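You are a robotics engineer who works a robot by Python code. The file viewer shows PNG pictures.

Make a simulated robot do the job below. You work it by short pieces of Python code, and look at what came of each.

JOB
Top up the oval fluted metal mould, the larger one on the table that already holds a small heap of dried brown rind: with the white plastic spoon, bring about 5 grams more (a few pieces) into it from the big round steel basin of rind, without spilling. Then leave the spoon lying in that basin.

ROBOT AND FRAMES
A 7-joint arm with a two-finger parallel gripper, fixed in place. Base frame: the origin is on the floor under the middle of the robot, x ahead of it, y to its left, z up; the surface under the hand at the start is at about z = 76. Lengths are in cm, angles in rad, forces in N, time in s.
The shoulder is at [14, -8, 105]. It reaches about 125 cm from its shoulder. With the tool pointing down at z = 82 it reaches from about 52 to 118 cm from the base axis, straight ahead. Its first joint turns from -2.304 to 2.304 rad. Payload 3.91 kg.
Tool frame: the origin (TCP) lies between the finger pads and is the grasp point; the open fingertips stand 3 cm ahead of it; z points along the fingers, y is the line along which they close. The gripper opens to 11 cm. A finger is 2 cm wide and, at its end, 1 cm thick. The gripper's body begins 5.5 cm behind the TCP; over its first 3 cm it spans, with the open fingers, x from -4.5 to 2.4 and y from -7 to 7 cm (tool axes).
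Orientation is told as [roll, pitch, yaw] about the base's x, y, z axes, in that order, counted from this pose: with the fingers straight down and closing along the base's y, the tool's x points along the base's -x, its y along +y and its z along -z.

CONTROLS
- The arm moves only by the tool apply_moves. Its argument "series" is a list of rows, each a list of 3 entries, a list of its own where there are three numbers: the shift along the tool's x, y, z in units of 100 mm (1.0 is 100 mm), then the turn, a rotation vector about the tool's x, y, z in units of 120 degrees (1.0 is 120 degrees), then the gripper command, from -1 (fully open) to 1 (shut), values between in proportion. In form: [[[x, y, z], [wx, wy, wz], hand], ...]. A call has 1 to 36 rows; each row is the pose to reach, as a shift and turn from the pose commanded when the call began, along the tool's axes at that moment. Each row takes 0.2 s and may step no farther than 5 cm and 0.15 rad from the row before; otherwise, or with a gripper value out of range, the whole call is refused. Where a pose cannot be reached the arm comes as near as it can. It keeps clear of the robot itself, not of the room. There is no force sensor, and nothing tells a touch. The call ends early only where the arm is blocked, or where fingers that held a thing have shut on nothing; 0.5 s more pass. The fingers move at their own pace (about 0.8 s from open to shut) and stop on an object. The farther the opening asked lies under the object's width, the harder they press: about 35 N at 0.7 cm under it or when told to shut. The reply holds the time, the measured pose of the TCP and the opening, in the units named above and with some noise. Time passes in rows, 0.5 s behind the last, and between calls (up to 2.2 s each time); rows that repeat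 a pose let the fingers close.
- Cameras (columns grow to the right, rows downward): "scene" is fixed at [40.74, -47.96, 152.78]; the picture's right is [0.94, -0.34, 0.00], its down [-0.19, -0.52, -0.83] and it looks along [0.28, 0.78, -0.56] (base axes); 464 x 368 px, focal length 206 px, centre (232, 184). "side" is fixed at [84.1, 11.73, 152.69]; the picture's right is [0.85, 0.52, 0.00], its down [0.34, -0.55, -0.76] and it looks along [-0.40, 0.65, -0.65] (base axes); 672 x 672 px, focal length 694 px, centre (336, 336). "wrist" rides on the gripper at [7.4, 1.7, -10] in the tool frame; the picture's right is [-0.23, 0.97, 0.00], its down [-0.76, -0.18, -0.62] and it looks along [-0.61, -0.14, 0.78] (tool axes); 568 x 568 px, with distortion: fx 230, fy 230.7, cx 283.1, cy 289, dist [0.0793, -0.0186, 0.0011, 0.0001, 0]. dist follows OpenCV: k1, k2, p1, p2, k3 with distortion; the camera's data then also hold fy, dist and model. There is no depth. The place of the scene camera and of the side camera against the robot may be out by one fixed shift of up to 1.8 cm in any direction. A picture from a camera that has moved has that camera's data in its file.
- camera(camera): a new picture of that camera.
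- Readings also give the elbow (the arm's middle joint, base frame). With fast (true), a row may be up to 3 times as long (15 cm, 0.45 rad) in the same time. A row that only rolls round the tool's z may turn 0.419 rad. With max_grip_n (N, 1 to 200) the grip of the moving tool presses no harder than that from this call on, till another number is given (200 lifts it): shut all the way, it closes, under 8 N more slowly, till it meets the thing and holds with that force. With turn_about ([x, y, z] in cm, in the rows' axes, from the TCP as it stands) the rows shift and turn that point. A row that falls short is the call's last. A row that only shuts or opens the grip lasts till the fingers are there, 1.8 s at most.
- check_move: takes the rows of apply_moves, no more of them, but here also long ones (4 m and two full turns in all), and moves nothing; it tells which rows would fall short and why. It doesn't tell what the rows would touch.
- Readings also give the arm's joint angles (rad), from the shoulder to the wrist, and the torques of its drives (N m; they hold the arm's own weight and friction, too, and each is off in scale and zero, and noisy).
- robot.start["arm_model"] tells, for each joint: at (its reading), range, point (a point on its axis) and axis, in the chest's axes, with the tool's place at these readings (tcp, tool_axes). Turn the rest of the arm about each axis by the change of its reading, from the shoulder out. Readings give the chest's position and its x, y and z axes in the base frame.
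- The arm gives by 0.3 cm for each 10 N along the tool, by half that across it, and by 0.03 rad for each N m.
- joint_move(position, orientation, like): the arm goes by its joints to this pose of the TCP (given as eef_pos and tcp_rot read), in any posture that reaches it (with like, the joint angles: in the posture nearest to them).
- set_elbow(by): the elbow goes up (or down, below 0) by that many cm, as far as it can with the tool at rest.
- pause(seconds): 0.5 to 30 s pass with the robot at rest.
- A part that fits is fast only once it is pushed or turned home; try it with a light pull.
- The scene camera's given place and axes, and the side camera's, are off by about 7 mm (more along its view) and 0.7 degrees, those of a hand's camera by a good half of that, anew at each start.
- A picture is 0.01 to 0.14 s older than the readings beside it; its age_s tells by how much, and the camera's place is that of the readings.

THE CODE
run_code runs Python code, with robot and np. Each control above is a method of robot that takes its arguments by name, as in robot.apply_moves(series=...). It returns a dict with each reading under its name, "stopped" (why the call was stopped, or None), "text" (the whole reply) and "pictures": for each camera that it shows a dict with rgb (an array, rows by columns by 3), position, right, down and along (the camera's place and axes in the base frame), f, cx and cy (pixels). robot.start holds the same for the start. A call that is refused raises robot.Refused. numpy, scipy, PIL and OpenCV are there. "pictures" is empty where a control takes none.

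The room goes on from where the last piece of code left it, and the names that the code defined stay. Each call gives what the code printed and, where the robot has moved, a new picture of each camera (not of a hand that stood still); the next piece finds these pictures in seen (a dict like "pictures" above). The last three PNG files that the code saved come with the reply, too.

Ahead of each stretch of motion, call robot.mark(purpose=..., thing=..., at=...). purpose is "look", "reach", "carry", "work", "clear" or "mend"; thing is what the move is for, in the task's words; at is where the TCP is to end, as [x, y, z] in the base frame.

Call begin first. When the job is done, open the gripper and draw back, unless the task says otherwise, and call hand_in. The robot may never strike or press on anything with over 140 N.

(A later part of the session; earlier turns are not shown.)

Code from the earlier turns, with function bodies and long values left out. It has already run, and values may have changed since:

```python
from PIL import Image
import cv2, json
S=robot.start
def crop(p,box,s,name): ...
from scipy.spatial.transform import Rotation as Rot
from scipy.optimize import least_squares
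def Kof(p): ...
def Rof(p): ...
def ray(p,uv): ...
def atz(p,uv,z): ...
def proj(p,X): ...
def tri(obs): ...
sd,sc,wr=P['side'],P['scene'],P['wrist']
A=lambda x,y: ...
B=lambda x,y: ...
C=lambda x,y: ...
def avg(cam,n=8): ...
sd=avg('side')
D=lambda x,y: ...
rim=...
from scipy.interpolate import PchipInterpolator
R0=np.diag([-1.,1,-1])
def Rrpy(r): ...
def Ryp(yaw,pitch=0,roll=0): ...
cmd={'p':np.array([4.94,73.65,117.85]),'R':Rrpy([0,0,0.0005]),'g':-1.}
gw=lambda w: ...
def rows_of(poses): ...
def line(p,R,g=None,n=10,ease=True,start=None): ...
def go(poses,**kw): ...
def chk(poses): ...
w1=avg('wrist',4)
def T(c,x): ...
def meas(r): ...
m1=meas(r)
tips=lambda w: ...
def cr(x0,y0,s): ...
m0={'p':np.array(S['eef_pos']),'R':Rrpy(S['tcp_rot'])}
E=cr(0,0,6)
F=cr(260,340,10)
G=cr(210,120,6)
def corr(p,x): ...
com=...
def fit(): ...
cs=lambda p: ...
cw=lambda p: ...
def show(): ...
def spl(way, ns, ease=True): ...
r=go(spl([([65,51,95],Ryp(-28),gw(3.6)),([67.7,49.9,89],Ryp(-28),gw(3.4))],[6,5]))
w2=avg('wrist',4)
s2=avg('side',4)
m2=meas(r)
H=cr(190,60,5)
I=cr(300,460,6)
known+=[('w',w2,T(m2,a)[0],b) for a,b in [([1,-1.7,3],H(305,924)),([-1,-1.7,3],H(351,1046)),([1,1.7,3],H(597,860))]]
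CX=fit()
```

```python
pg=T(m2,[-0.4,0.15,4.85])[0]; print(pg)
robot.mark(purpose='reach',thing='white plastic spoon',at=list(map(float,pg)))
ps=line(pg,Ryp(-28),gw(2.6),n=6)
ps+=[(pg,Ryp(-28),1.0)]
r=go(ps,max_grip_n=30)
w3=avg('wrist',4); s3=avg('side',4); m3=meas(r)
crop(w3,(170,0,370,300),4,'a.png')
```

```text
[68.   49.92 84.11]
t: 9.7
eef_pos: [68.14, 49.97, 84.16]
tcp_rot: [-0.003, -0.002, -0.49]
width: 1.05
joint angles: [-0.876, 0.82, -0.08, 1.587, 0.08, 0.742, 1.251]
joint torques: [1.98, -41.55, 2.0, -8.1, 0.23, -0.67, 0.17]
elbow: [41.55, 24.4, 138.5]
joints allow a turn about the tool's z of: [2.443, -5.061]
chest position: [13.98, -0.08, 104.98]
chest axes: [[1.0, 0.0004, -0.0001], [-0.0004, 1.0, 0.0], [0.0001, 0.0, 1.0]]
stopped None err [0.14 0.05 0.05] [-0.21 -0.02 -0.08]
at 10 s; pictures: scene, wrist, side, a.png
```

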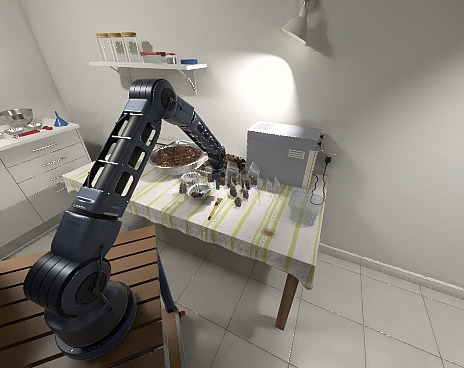

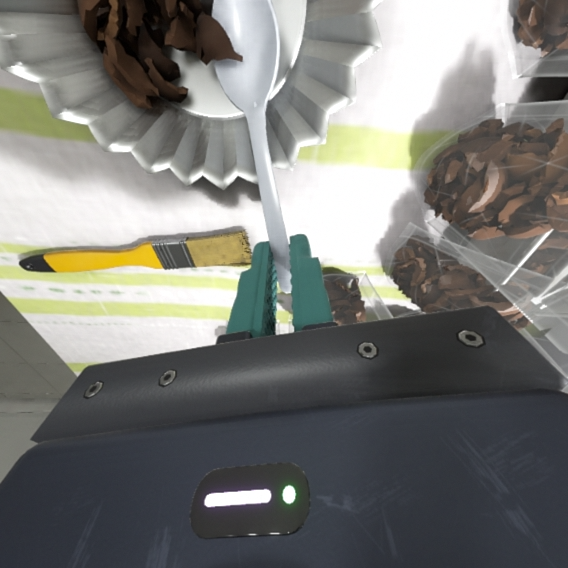

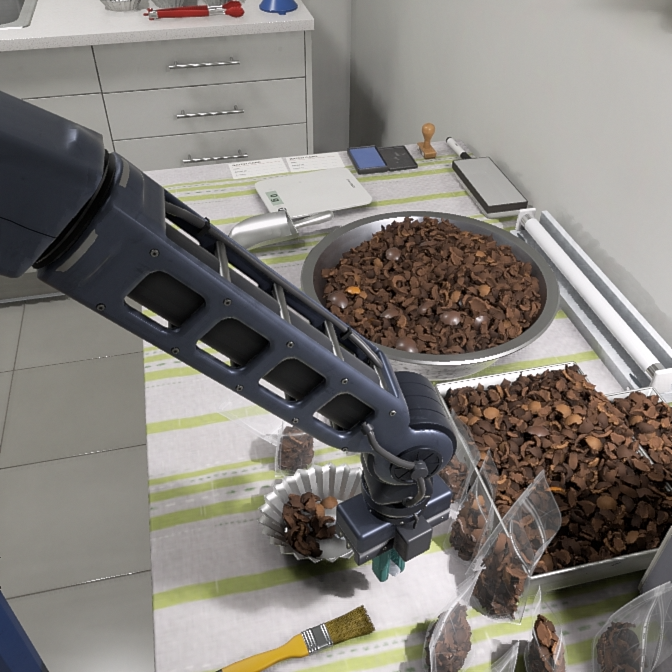

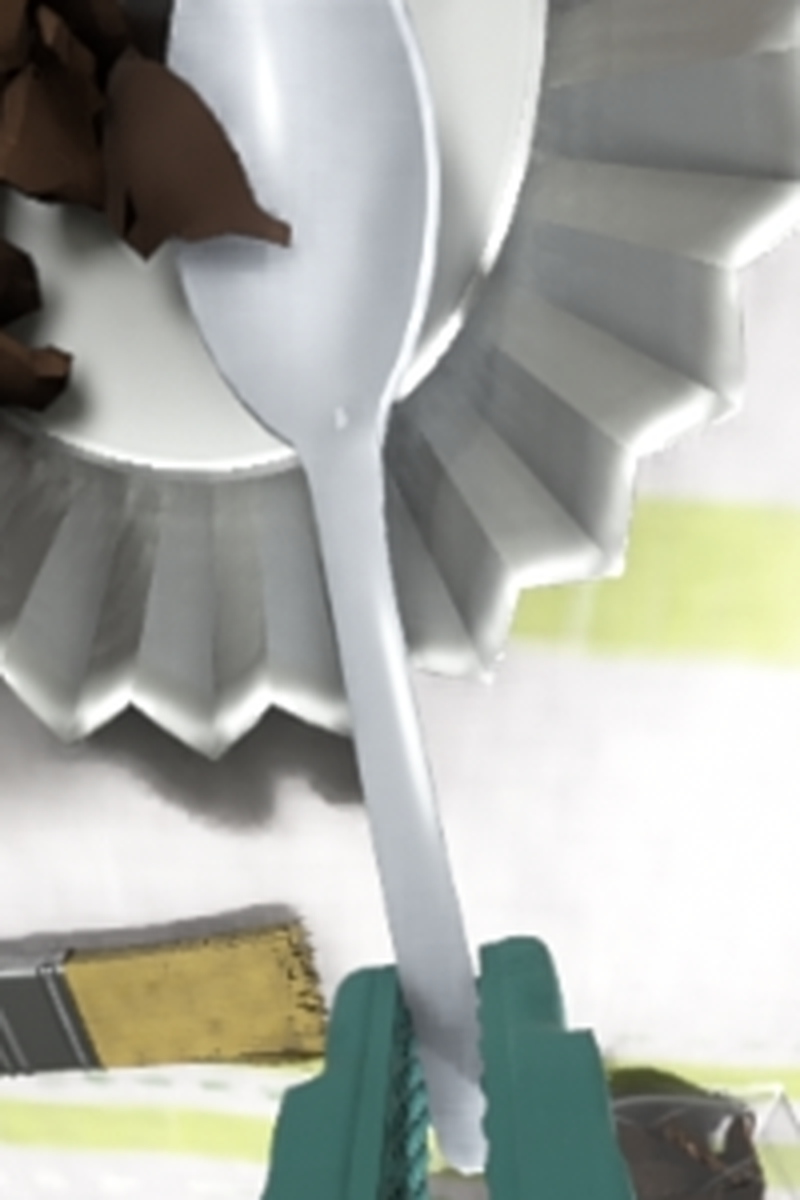

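```python
c=dict(cmd)
tgt=T(c,[-0.8,1.5,-9])[0]
robot.mark(purpose='carry',thing='white plastic spoon',at=list(map(float,tgt)))
r=go(spl([(T(c,[-0.8,0.3,-0.9])[0],c['R'],None),(T(c,[-1.5,1.0,-2.6])[0],c['R'],None),(tgt,Ryp(-32),None)],[4,4,6]))
w4=avg('wrist',4); s4=avg('side',4); m4=meas(r)
crop(w4,(120,0,370,300),4,'a.png')
```

```text
t: 13.0
eef_pos: [69.47, 50.98, 93.28]
tcp_rot: [-0.001, -0.004, -0.558]
width: 1.05
joint angles: [-0.888, 0.74, -0.106, 1.524, 0.087, 0.885, 1.311]
joint torques: [-0.27, -39.75, 1.83, -9.06, 0.2, -0.59, 0.05]
elbow: [39.54, 22.56, 142.02]
joints allow a turn about the tool's z of: [2.269, -5.061]
chest position: [13.98, -0.08, 104.98]
chest axes: [[1.0, 0.0004, -0.0001], [-0.0004, 1.0, 0.0], [0.0001, 0.0, 1.0]]
stopped None err [0.06 0.11 0.17] [-0.17 -0.16  0.03]
at 13 s; pictures: scene, wrist, side, a.png
```

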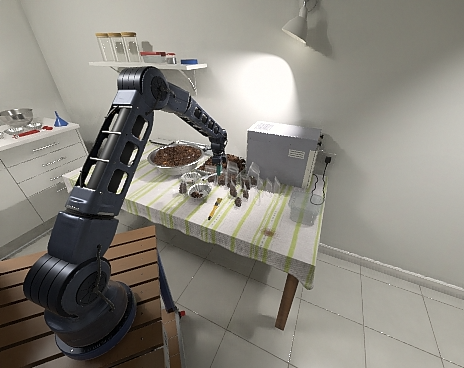

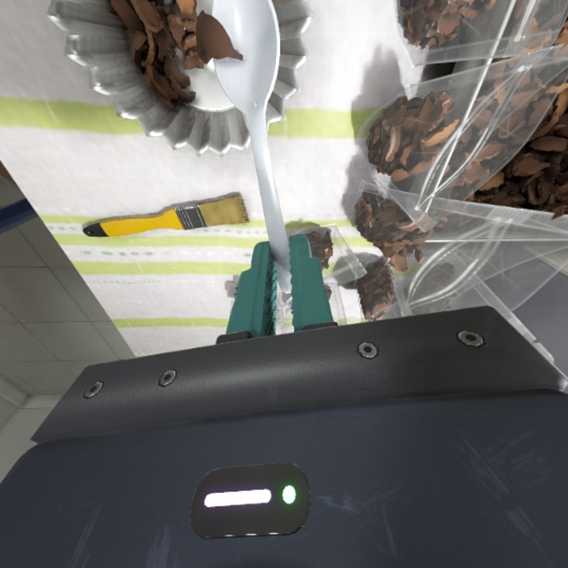

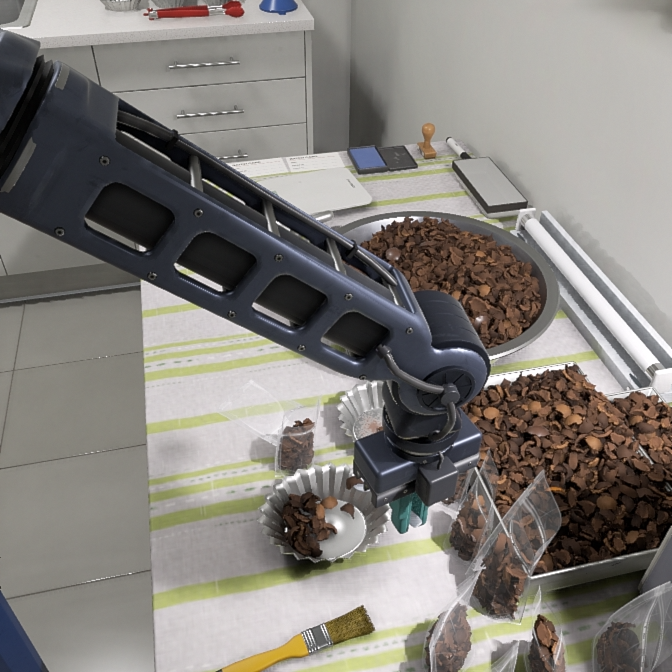

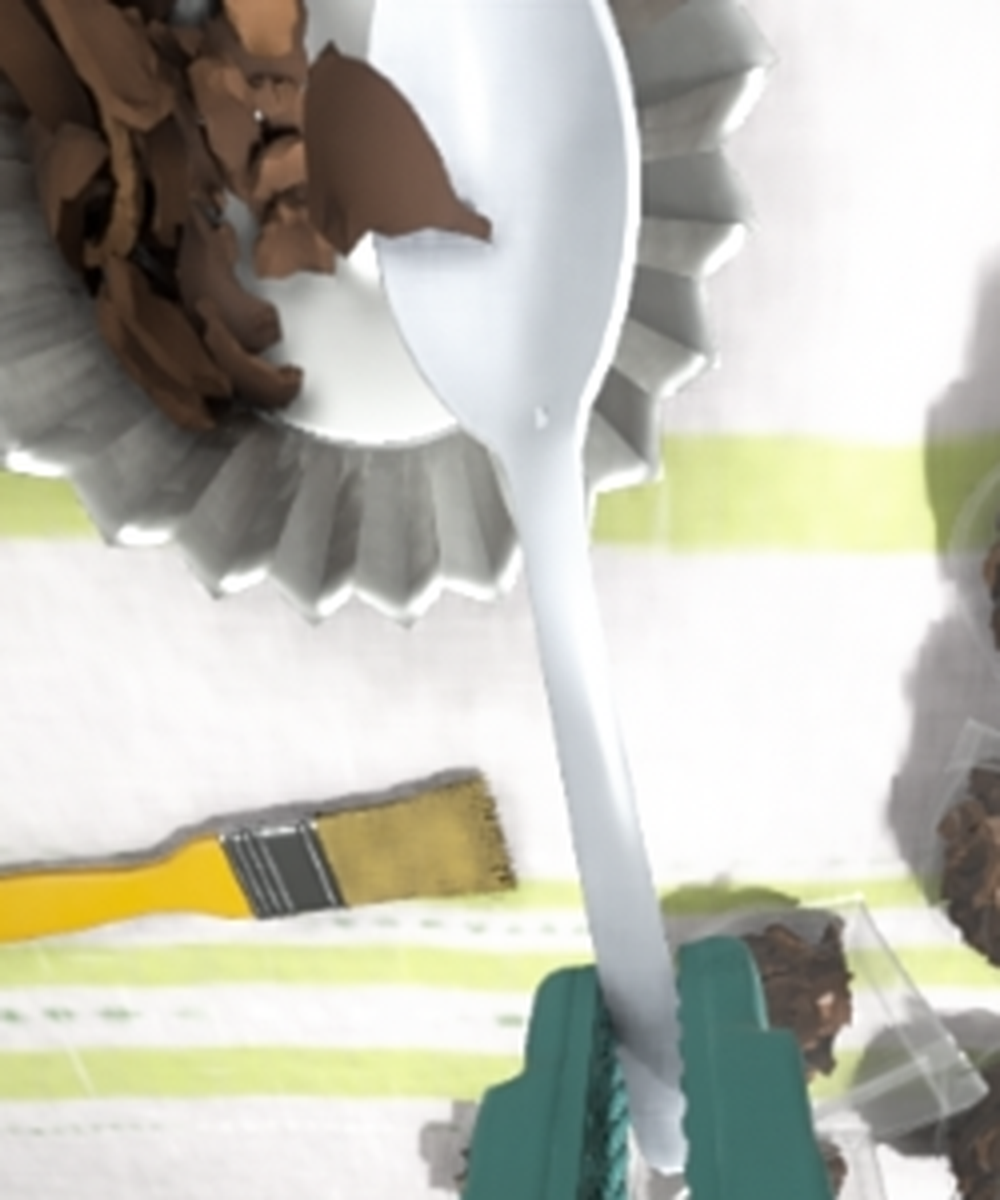

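```python
mt=[G(*q) for q in [(508,70),(622,90),(720,145),(790,222),(830,315),(848,405),(842,492),(815,578),(778,642),(465,785),(252,712),(183,660),(128,595),(88,520),(76,435),(88,345),(130,255),(192,175),(278,115),(390,75)]]
pts=np.array([atz(cw(w1),u,80.5) for u in mt]);rr=least_squares(lambda x:np.hypot(*(pts[:,:2]-x[:2]).T)-x[2],[57,54,8]);print(rr.x,rr.fun)
BW=np.array([9.4,0,6.8]);TIP=np.array([12.,0,8.0])
def Rs(az,s,roll=0): return Rot.from_euler('ZYX',[az-180,-s,roll],degrees=True).as_matrix()@Rot.from_euler('y',25,degrees=True).as_matrix()@R0
def sp(b,az,s,roll=0,ref=None):
    R=Rs(az,s,roll); return (np.array(b,float)-R@(BW if ref is None else ref),R,cmd['g'])
def state(ref=None):
    e=Rot.from_matrix(cmd['R']@R0@Rot.from_euler('y',-25,degrees=True).as_matrix()).as_euler('ZYX',degrees=True)
    return np.r_[cmd['p']+cmd['R']@(BW if ref is None else ref),e[0]+180,-e[1],e[2]]
def spath(way,ns,ref=None):
    Y=np.vstack([state(ref),np.array(way,float)]);t=np.r_[0,np.cumsum(ns)].astype(float)
    f=PchipInterpolator(np.r_[-1,t,t[-1]+1],np.vstack([Y[0],Y,Y[-1]]))
    return [sp(y[:3],*y[3:],ref=ref) for y in f(np.arange(1,t[-1]+1))]
def steps(ps):
    W=[(cmd['p'],cmd['R'],0)]+ps
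    print('max step',max(np.linalg.norm(a[0]-b[0]) for a,b in zip(W,W[1:])),max(Rot.from_matrix(a[1].T@b[1]).magnitude() for a,b in zip(W,W[1:])))
def parts(q):
    c={'p':q[0],'R':q[1]}
    for n,x in dict(tcp=[0,0,0],tip=TIP,cam=[7.4,1.7,-10],b1=[2.4,7,-5.5],b2=[2.4,-7,-5.5],b3=[-4.5,0,-5.5]).items(): print(n,T(c,x)[0],end=' ')
    print()
print(state())
ps=spath([[58.3,55,82,145,40,35]],[10]);steps(ps);parts(ps[-1]);chk(ps)
robot.mark(purpose='mend',thing='piece of rind on the spoon, back into the mould',at=list(map(float,ps[-1][0])))
r=go(ps)
w5=avg('wrist',4); s5=avg('side',4); m5=meas(r)
crop(s5,(240,420,440,600),5,'a.png')
```

```text
[57.27 53.89  7.67] [-0.45 -0.27 -0.09  0.07  0.13  0.25  0.28  0.26  0.2  -0.72 -0.56 -0.17
  0.19  0.5   0.51  0.4   0.15 -0.03 -0.25 -0.4 ]
[ 61.43  55.85  86.31 148.    25.     0.  ]
max step 0.9309875577108775 0.09488947708301426
tcp [63.78 49.63 90.7 ] tip [56.49 56.26 80.17] cam [53.24 50.17 97.5 ] b1 [60.49 54.73 97.63] b2 [58.14 42.38 91.48] b3 [65.46 46.3  96.75] 
every row is in reach
t: 15.5
eef_pos: [63.89, 49.69, 90.66]
tcp_rot: [0.481, -0.325, -0.36]
width: 1.05
joint angles: [-1.084, 0.613, -0.241, 1.96, -0.065, 0.026, 1.265]
joint torques: [-0.15, -34.6, -2.2, -6.51, 0.45, -1.37, 0.05]
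elbow: [30.81, 22.11, 147.06]
joints allow a turn about the tool's z of: [3.142, -5.585]
chest position: [13.97, -0.08, 104.98]
chest axes: [[1.0, 0.0004, 0.0], [-0.0004, 1.0, 0.0], [0.0, 0.0, 1.0]]
stopped None err [ 0.11  0.06 -0.04] [-0.08 -0.1  -0.45]
at 16 s; pictures: scene, wrist, side, a.png
```

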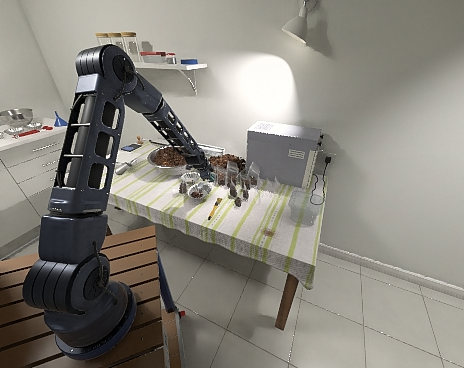

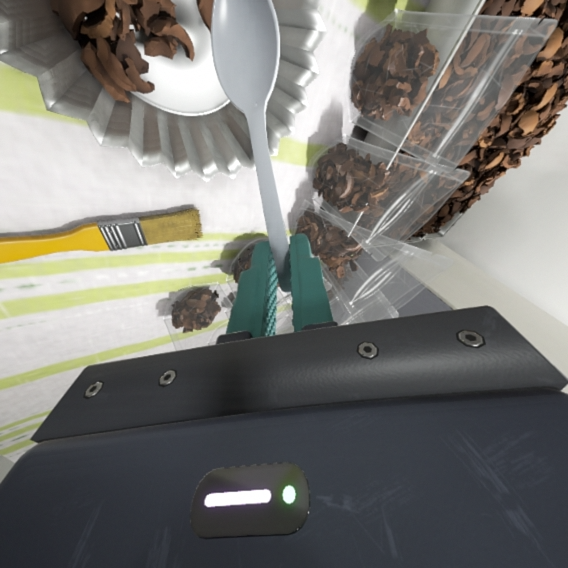

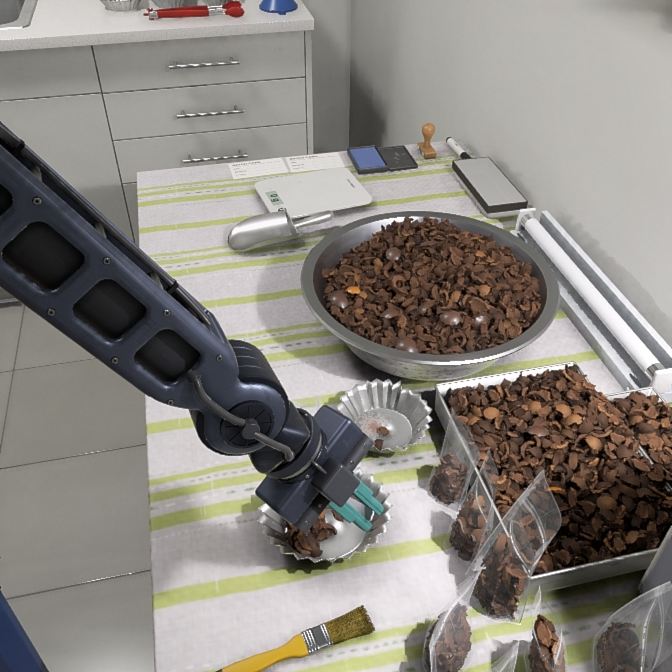

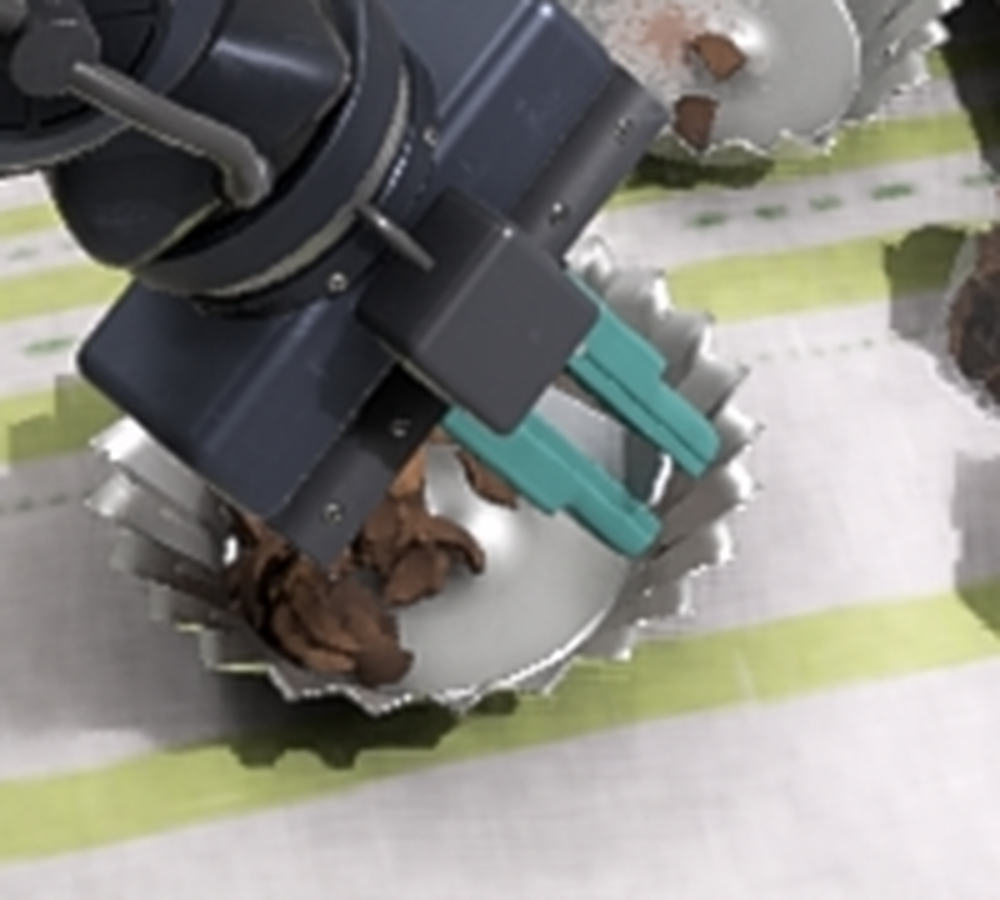

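```python
ps=spath([[57,59,91,132,28,14],[48,96,98,78,10,0]],[7,14]);steps(ps);parts(ps[-1]);chk(ps)
robot.mark(purpose='carry',thing='white plastic spoon to the steel basin',at=list(map(float,ps[-1][0])))
r=go(ps)
w6=avg('wrist',6); s6=avg('side',6); m6=meas(r)
crop(w6,(40,0,480,330),3,'a.png');crop(s6,(290,160,580,400),4,'b.png');crop(s6,(240,440,440,620),5,'c.png')
```

```text
max step 3.865264098155714 0.10788920855522326
tcp [ 45.75  85.4  102.14] tip [48.59 98.76 97.51] cam [ 48.36  89.5  113.71] b1 [ 52.78  84.82 108.07] b2 [ 39.09  87.73 108.07] b3 [ 44.55  79.75 106.28] 
every row is in reach
t: 20.2
eef_pos: [45.99, 85.59, 102.35]
tcp_rot: [-0.004, 0.264, -1.779]
width: 1.05
joint angles: [-1.429, 0.93, -0.417, 1.028, 0.449, 0.998, 2.789]
joint torques: [-0.05, -47.01, -2.47, -10.28, 0.75, -0.95, 0.0]
elbow: [22.26, 36.85, 134.16]
joints allow a turn about the tool's z of: [0.349, -6.283]
chest position: [13.97, -0.08, 104.98]
chest axes: [[1.0, 0.0004, 0.0], [-0.0004, 1.0, -0.0001], [0.0, 0.0001, 1.0]]
stopped None err [0.24 0.19 0.21] [0.17 0.19 0.13]
at 20 s; pictures: scene, wrist, side, a.png, b.png, c.png
```

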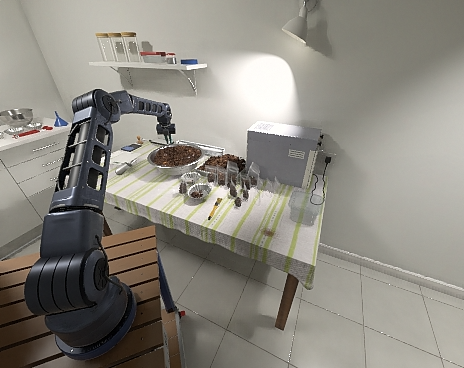

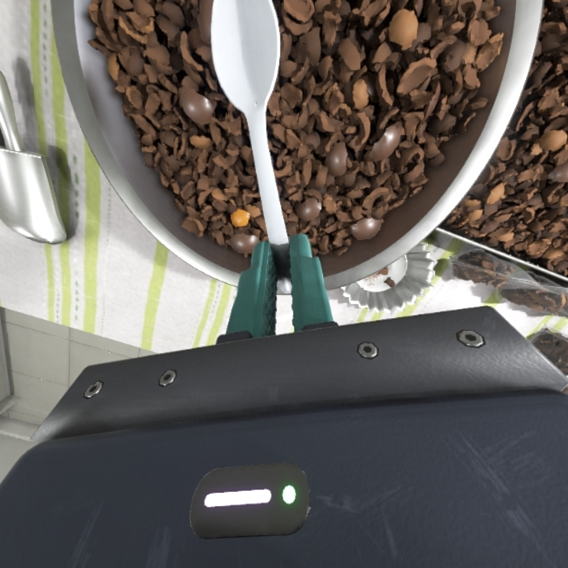

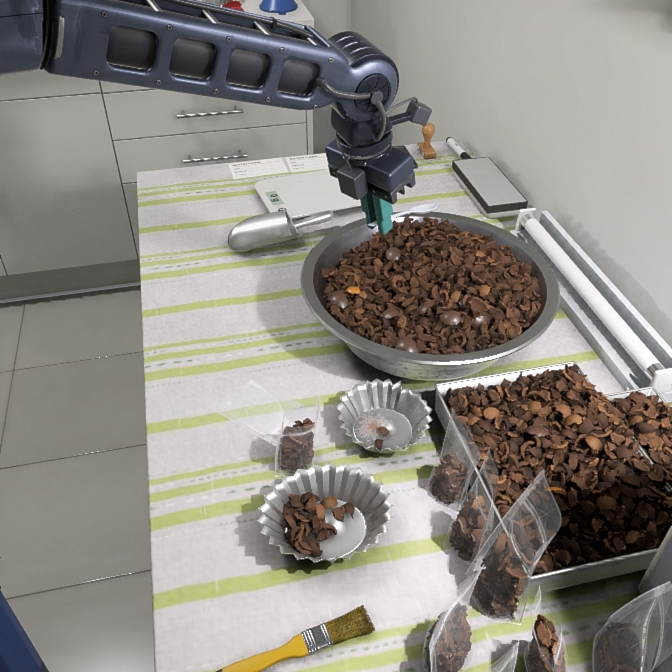

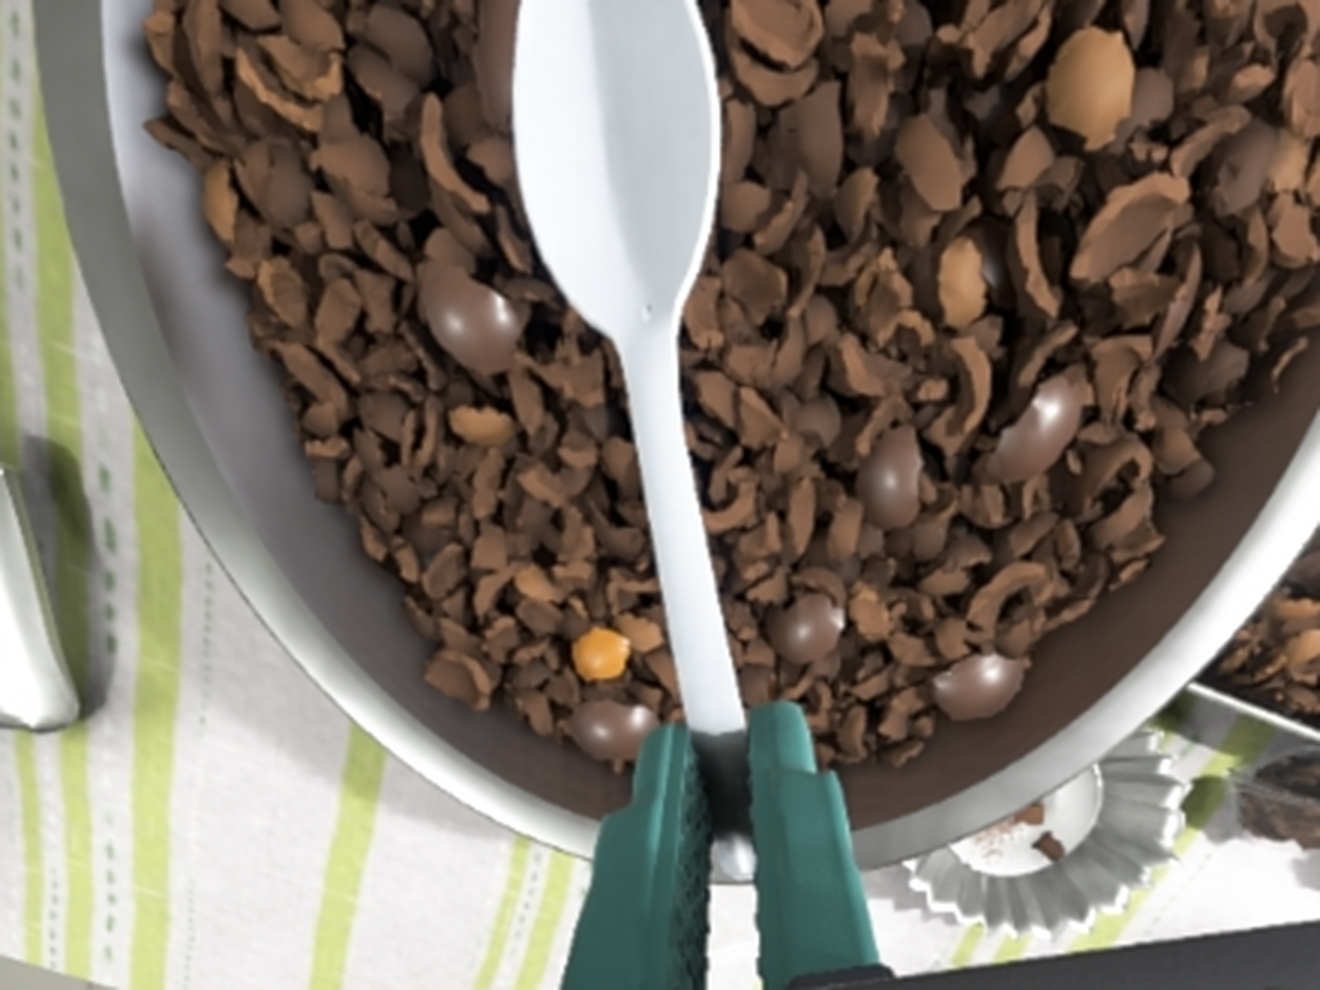

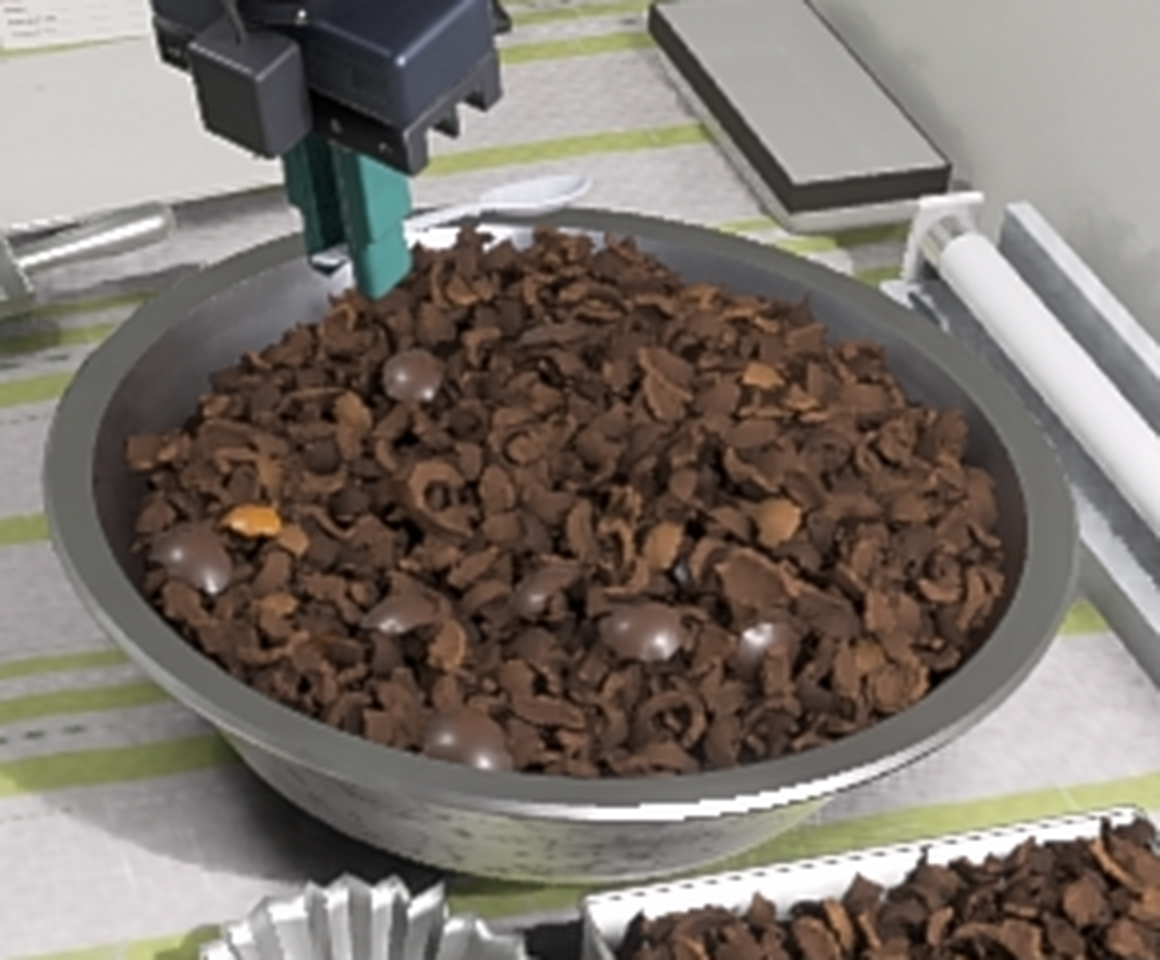

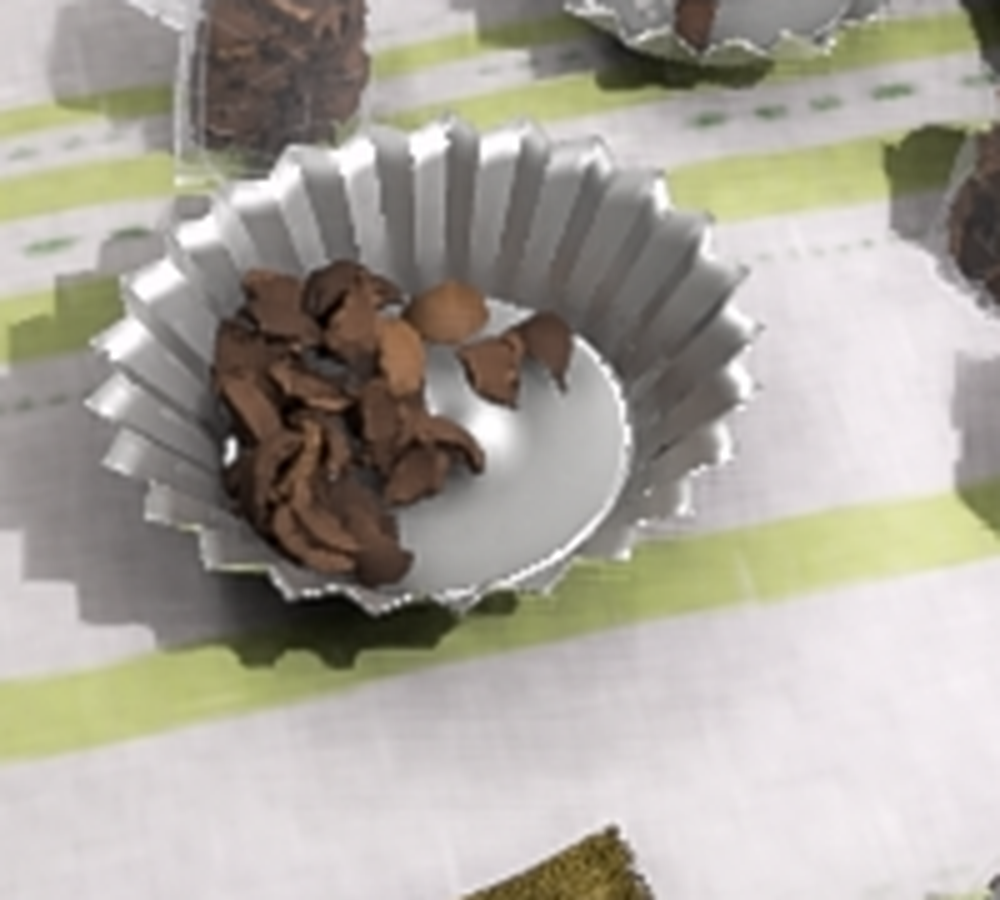

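```python
J=cr(40,0,3);K=cr(290,160,4)
for n,a,b in [('orange',J(601,654),K(252,521)),('tan',J(1090,85),K(778,521)),('tan2',J(962,280),K(663,545)),('nut1',J(472,318),K(412,377)),('nut2',J(978,686),K(468,740)),('tan3',J(480,424),K(352,410)),('nut3',J(1040,430),K(642,632))]:
    print(n,*tri([(cw(w6),a),(cs(s6),b)]))
    com['b'+n]=[('w',w6,a),('s',sd,b)]
CX=fit()
print('tip',(proj(cs(s6),T(m6,TIP))+.5-[290,160])*4,(proj(cs(s6),T(m6,[6.8,0,5.6]))+.5-[290,160])*4)
from scipy.ndimage import gaussian_filter as gf
def samp(p,X):
    uv=proj(p,X.reshape(-1,3)).reshape(X.shape[:2]+(2,)).astype(np.float32)
    return cv2.remap(p['rgb'],uv[...,0],uv[...,1],cv2.INTER_CUBIC)
xs=np.arange(28,70,.15);ys=np.arange(120,78,-.15);XX,YY=np.meshgrid(xs,ys)
def hmap(pa,pb,zs=np.arange(79,93,.2)):
    sc_=[]
    for z in zs:
        X=np.dstack([XX,YY,XX*0+z]);a=samp(pa,X)[...,0].astype(float);b=samp(pb,X)[...,0].astype(float)
        a=gf(a,1.2)-gf(a,7);b=gf(b,1.)-gf(b,7)
        sc_.append(gf(a*b,9)/np.sqrt(gf(a*a,9)*gf(b*b,9)+1e-3))
    sc_=np.array(sc_);return zs[sc_.argmax(0)],sc_.max(0)
Z,Q=hmap(cw(w6),cs(sd))
print('    ',' '.join('%4.0f'%x for x in xs[::13]))
for i in range(0,len(ys),13): print('%4.0f'%ys[i],' '.join('%4.1f'%Z[i,j] if Q[i,j]>.45 else '  . ' for j in range(0,len(xs),13)))
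d=np.abs(s6['rgb'].astype(float)-S['pictures']['side']['rgb']).mean(2)
crop(np.clip(d*8,0,255).astype(np.uint8),(240,160,672,620),2.5,'a.png')
```

```text
orange [40.43 89.09 84.29] [0.09 0.09]
tan [59.66 95.94 87.71] [0.07 0.07]
tan2 [56.06 93.82 86.47] [0.13 0.13]
nut1 [42.01 99.61 85.86] [0.1 0.1]
nut2 [53.91 81.76 84.34] [0.05 0.05]
tan3 [40.36 97.48 84.8 ] [0.11 0.11]
nut3 [57.41 89.16 85.92] [0.17 0.17]
[-0.11  1.58  0.08] [ 0.21 -0.27  0.53] [-0.2   0.    0.46] [ 0.16 -0.51  0.05] 1.6056824534869822 0.5389278131148983
tip [578.94 177.41] [488.72 209.88]
       28   30   32   34   36   38   40   42   44   46   47   49   51   53   55   57   59   61   63   65   67   69
 120   .    .    .    .    .    .    .    .    .    .    .    .    .    .    .    .    .    .  80.8 80.8 82.8 82.6
 118   .    .    .    .    .    .    .    .    .    .    .    .    .    .    .    .    .    .  80.8 80.8 83.0 83.8
 116   .    .    .    .    .    .    .    .    .    .    .    .    .    .    .    .    .    .  82.8 83.8 84.6 85.0
 114   .    .    .    .    .    .    .    .    .    .    .    .    .    .    .    .    .    .  84.4 85.0 86.2 86.2
 112   .    .    .    .    .    .    .    .    .    .    .    .    .    .    .    .    .  86.0 86.2 86.8 87.2 87.8
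 110   .    .    .    .    .    .    .    .    .    .    .    .    .    .    .    .    .  87.6 87.8 88.4 88.6 89.0
 108 86.6   .  85.6 86.0 86.0   .    .    .    .    .    .    .    .    .    .    .    .  89.0 89.0 89.6 89.6 89.8
 106 86.4 85.8 86.0 86.0 85.8   .    .  86.4   .    .    .    .    .    .    .    .    .  90.4 90.6 90.8 90.8 91.0
 104 85.8 86.0 86.2 86.4   .    .  85.8 86.4 86.4   .    .    .    .    .    .    .    .  91.6 91.6 92.2 91.8 91.6
 102   .  86.4 86.4 87.2 92.4   .  85.8 85.8 86.2   .    .    .    .    .    .    .    .    .  92.8 92.8 92.8 92.2
 100 82.2 86.8 86.6 92.8 92.8 84.6 85.0 85.6 85.4   .    .    .    .    .    .    .    .    .    .  92.8 92.8 92.6
  99 81.8 82.6   .    .  92.8 84.6 85.0 85.4 85.6   .    .    .    .    .    .  87.8 88.0   .    .    .  92.8 92.8
  97 81.6 82.4 83.8   .  84.2 84.4 84.6 85.0   .    .    .    .    .    .  87.6 87.8 87.8 87.8   .    .    .    . 
  95 89.8 90.0 83.8 84.2 84.2 84.2 84.2   .    .  85.6 85.8 86.2 86.2 86.6 86.8 87.0 87.8 87.8   .    .    .    . 
  93 79.2   .    .  84.4 84.2 84.2 84.2 84.4   .    .  86.2 86.0 85.8 86.2 86.4 86.6   .    .    .  85.6   .  84.6
  91 81.4 81.4   .  85.0   .  84.2 84.4 84.4   .    .    .  85.2 85.2 85.8 86.0 85.8 85.6   .    .  85.6 84.8 84.6
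  89 81.6 81.8   .    .  85.2 84.2 84.4 84.4   .    .    .  84.8 85.0 85.2   .  85.6 85.6   .    .  85.0 84.8   . 
  87   .  82.8 82.6   .    .  84.0 84.4 84.4   .    .    .  84.8 84.8 84.6 84.4   .    .    .  84.8 85.0 82.4 82.4
  85 90.4 90.4   .  83.0 83.0 83.6 83.4   .    .    .    .  84.8 84.2 84.4   .  84.2   .    .  85.0 82.4 82.6 82.4
  83 89.4   .    .  83.2   .    .    .    .    .    .    .  83.8 83.8 83.6 83.8   .    .  85.2 85.4 82.6 82.6 82.6
  81 85.0   .  80.4 80.4   .    .    .    .    .    .    .  83.8 83.8 83.8 83.8   .  85.4 85.6 82.6 82.6 82.6   . 
  79   .    .  80.4 88.2   .    .    .    .    .    .    .    .  83.8 84.0 80.2   .  85.6 85.6 82.6 82.8 85.2 81.4
at 20 s; pictures: a.png
```

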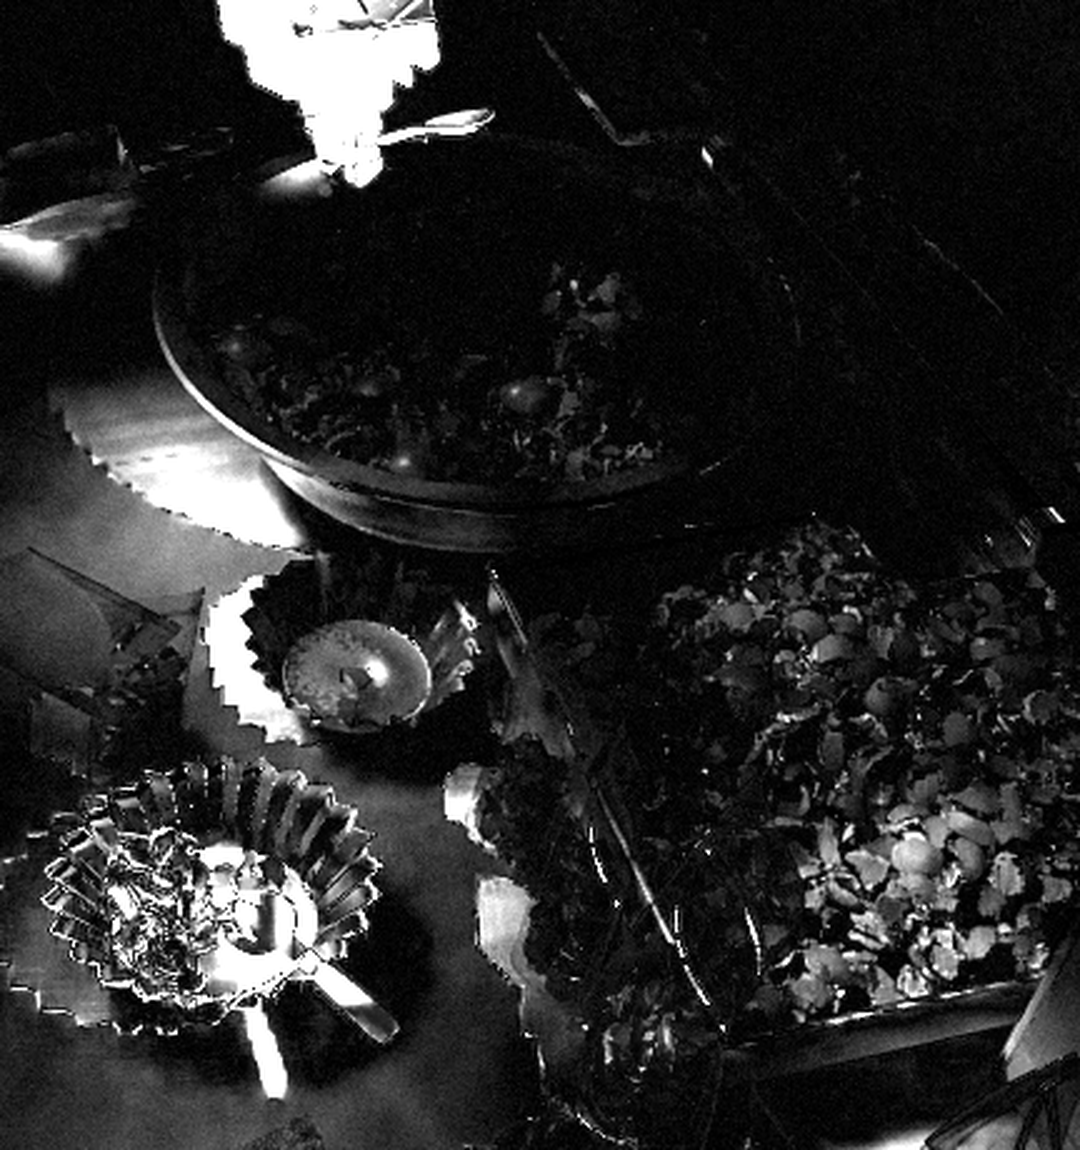

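```python
ok=(Q>.55)&(np.hypot(XX-49,YY-98)<16.5)&(Z<89)&(Z>83)
def bas(x,y): x=(x-49)/10;y=(y-98)/10; return np.stack([x*0+1,x,y,x*x+y*y],-1)
co=np.linalg.lstsq(bas(XX[ok],YY[ok]),Z[ok],rcond=None)[0];print(co)
def ortho(p,name,x0=30,x1=68,y0=79,y1=117,s=28,zf=None):
    x,y=np.meshgrid(np.arange(x0,x1,1/s),np.arange(y1,y0,-1/s));z=bas(x,y)@co if zf is None else x*0+zf
    im=samp(p,np.dstack([x,y,z])); im=(255*(im/255.)**.75).astype(np.uint8).copy()
    for gx in range(5*(x0//5+1),x1,5):
        for gy in range(5*(y0//5+1),y1,5):
            q=(int((gx-x0)*s),int((y1-gy)*s));cv2.circle(im,q,2,(0,255,255),-1);cv2.putText(im,f'{gx},{gy}',q,0,.38,(0,255,255))
    Image.fromarray(im).save(name)
ortho(cs(sd),'a.png');ortho(cw(w6),'b.png')
rp=np.array([atz(cs(sd),u,85.6) for u in rim]);print(least_squares(lambda x:np.hypot(*(rp[:,:2]-x[:2]).T)-x[2],[50,100,20]).x)
print((tri([(cs(s6),K(590,181)),(cs(sd),A(468,398))]) if 0 else None))
o,d=ray(cs(s6),K(590,181));o=(o-m6['p'])@m6['R'];d=d@m6['R'];print('tip',o-d*o[1]/d[1])
o,d=ray(cs(s6),K(482,208));o=(o-m6['p'])@m6['R'];d=d@m6['R'];print('neck',o-d*o[1]/d[1])
o,d=ray(cs(s6),K(320,270));o=(o-m6['p'])@m6['R'];d=d@m6['R'];print('end',o-d*o[1]/d[1])
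```

```text
[86.22  1.24  1.5   0.11]
[49.93 97.33 20.7 ]
None
tip [12.64  0.    8.67]
neck [6.46 0.   5.24]
end [-1.99  0.    1.52]
at 20 s; pictures: a.png, b.png
```

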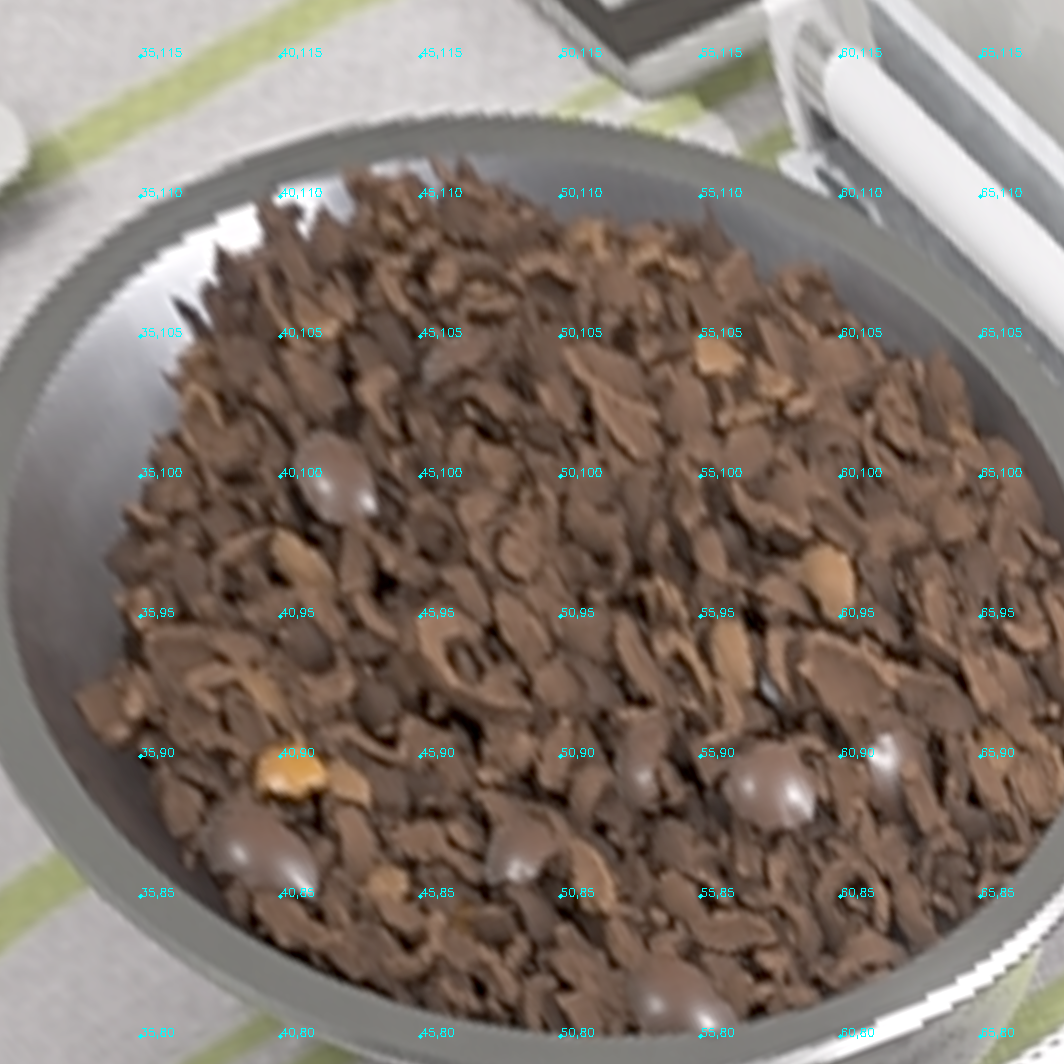

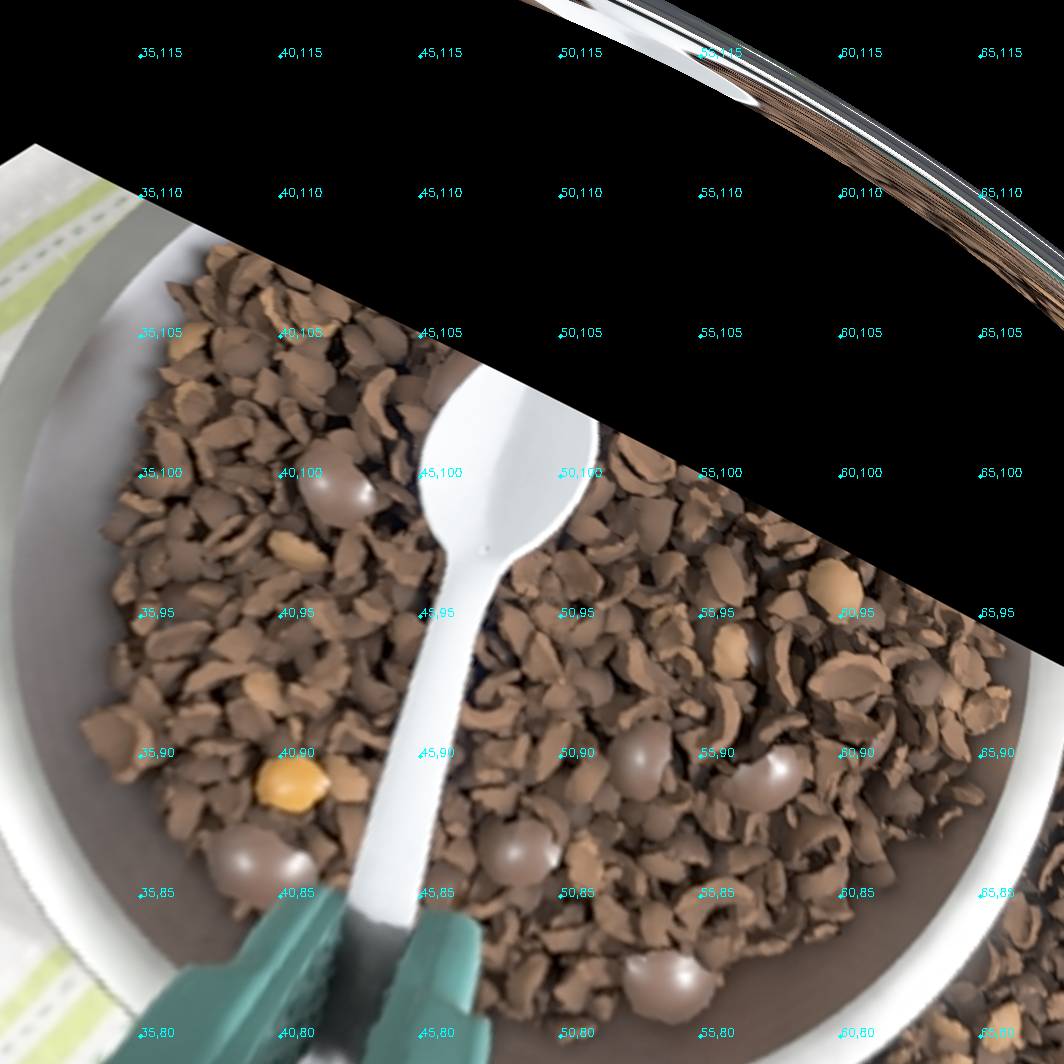

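```python
TIP=np.array([12.4,0,8.4])
ps=spath([[49.6,92.6,87.8,80,34,0],[50.2,96.3,84.6,80,31,0]],[10,9],ref=TIP);steps(ps);parts(ps[-1]);chk(ps)
robot.mark(purpose='work',thing='scoop rind from the steel basin with the spoon',at=list(map(float,ps[-1][0])))
r=go(ps)
w7=avg('wrist',4); s7=avg('side',4); m7=meas(r)
crop(w7,(120,0,370,300),4,'a.png');crop(s7,(290,160,580,400),4,'b.png')
```

```text
max step 0.7725562814304693 0.06220891117942946
tcp [48.21 85.02 94.25] tip [50.2 96.3 84.6] cam [ 51.34  93.   103.42] b1 [55.62 86.72 99.47] b2 [41.83 89.15 99.47] b3 [ 47.53  81.18 100.19] 
every row is in reach
t: 24.3
eef_pos: [48.03, 85.04, 94.37]
tcp_rot: [0.001, -0.105, -1.746]
width: 1.05
joint angles: [-1.344, 1.197, -0.419, 0.63, 0.365, 1.463, 2.845]
joint torques: [1.84, -53.31, -3.46, -10.92, 0.22, -0.55, -0.08]
elbow: [27.47, 42.49, 121.14]
joints allow a turn about the tool's z of: [0.175, -6.109]
chest position: [13.97, -0.08, 104.98]
chest axes: [[1.0, 0.0004, -0.0001], [-0.0004, 1.0, -0.0001], [0.0001, 0.0001, 1.0]]
stopped None err [-0.18  0.02  0.12] [-0.03 -0.05 -0.03]
at 24 s; pictures: scene, wrist, side, a.png, b.png
```

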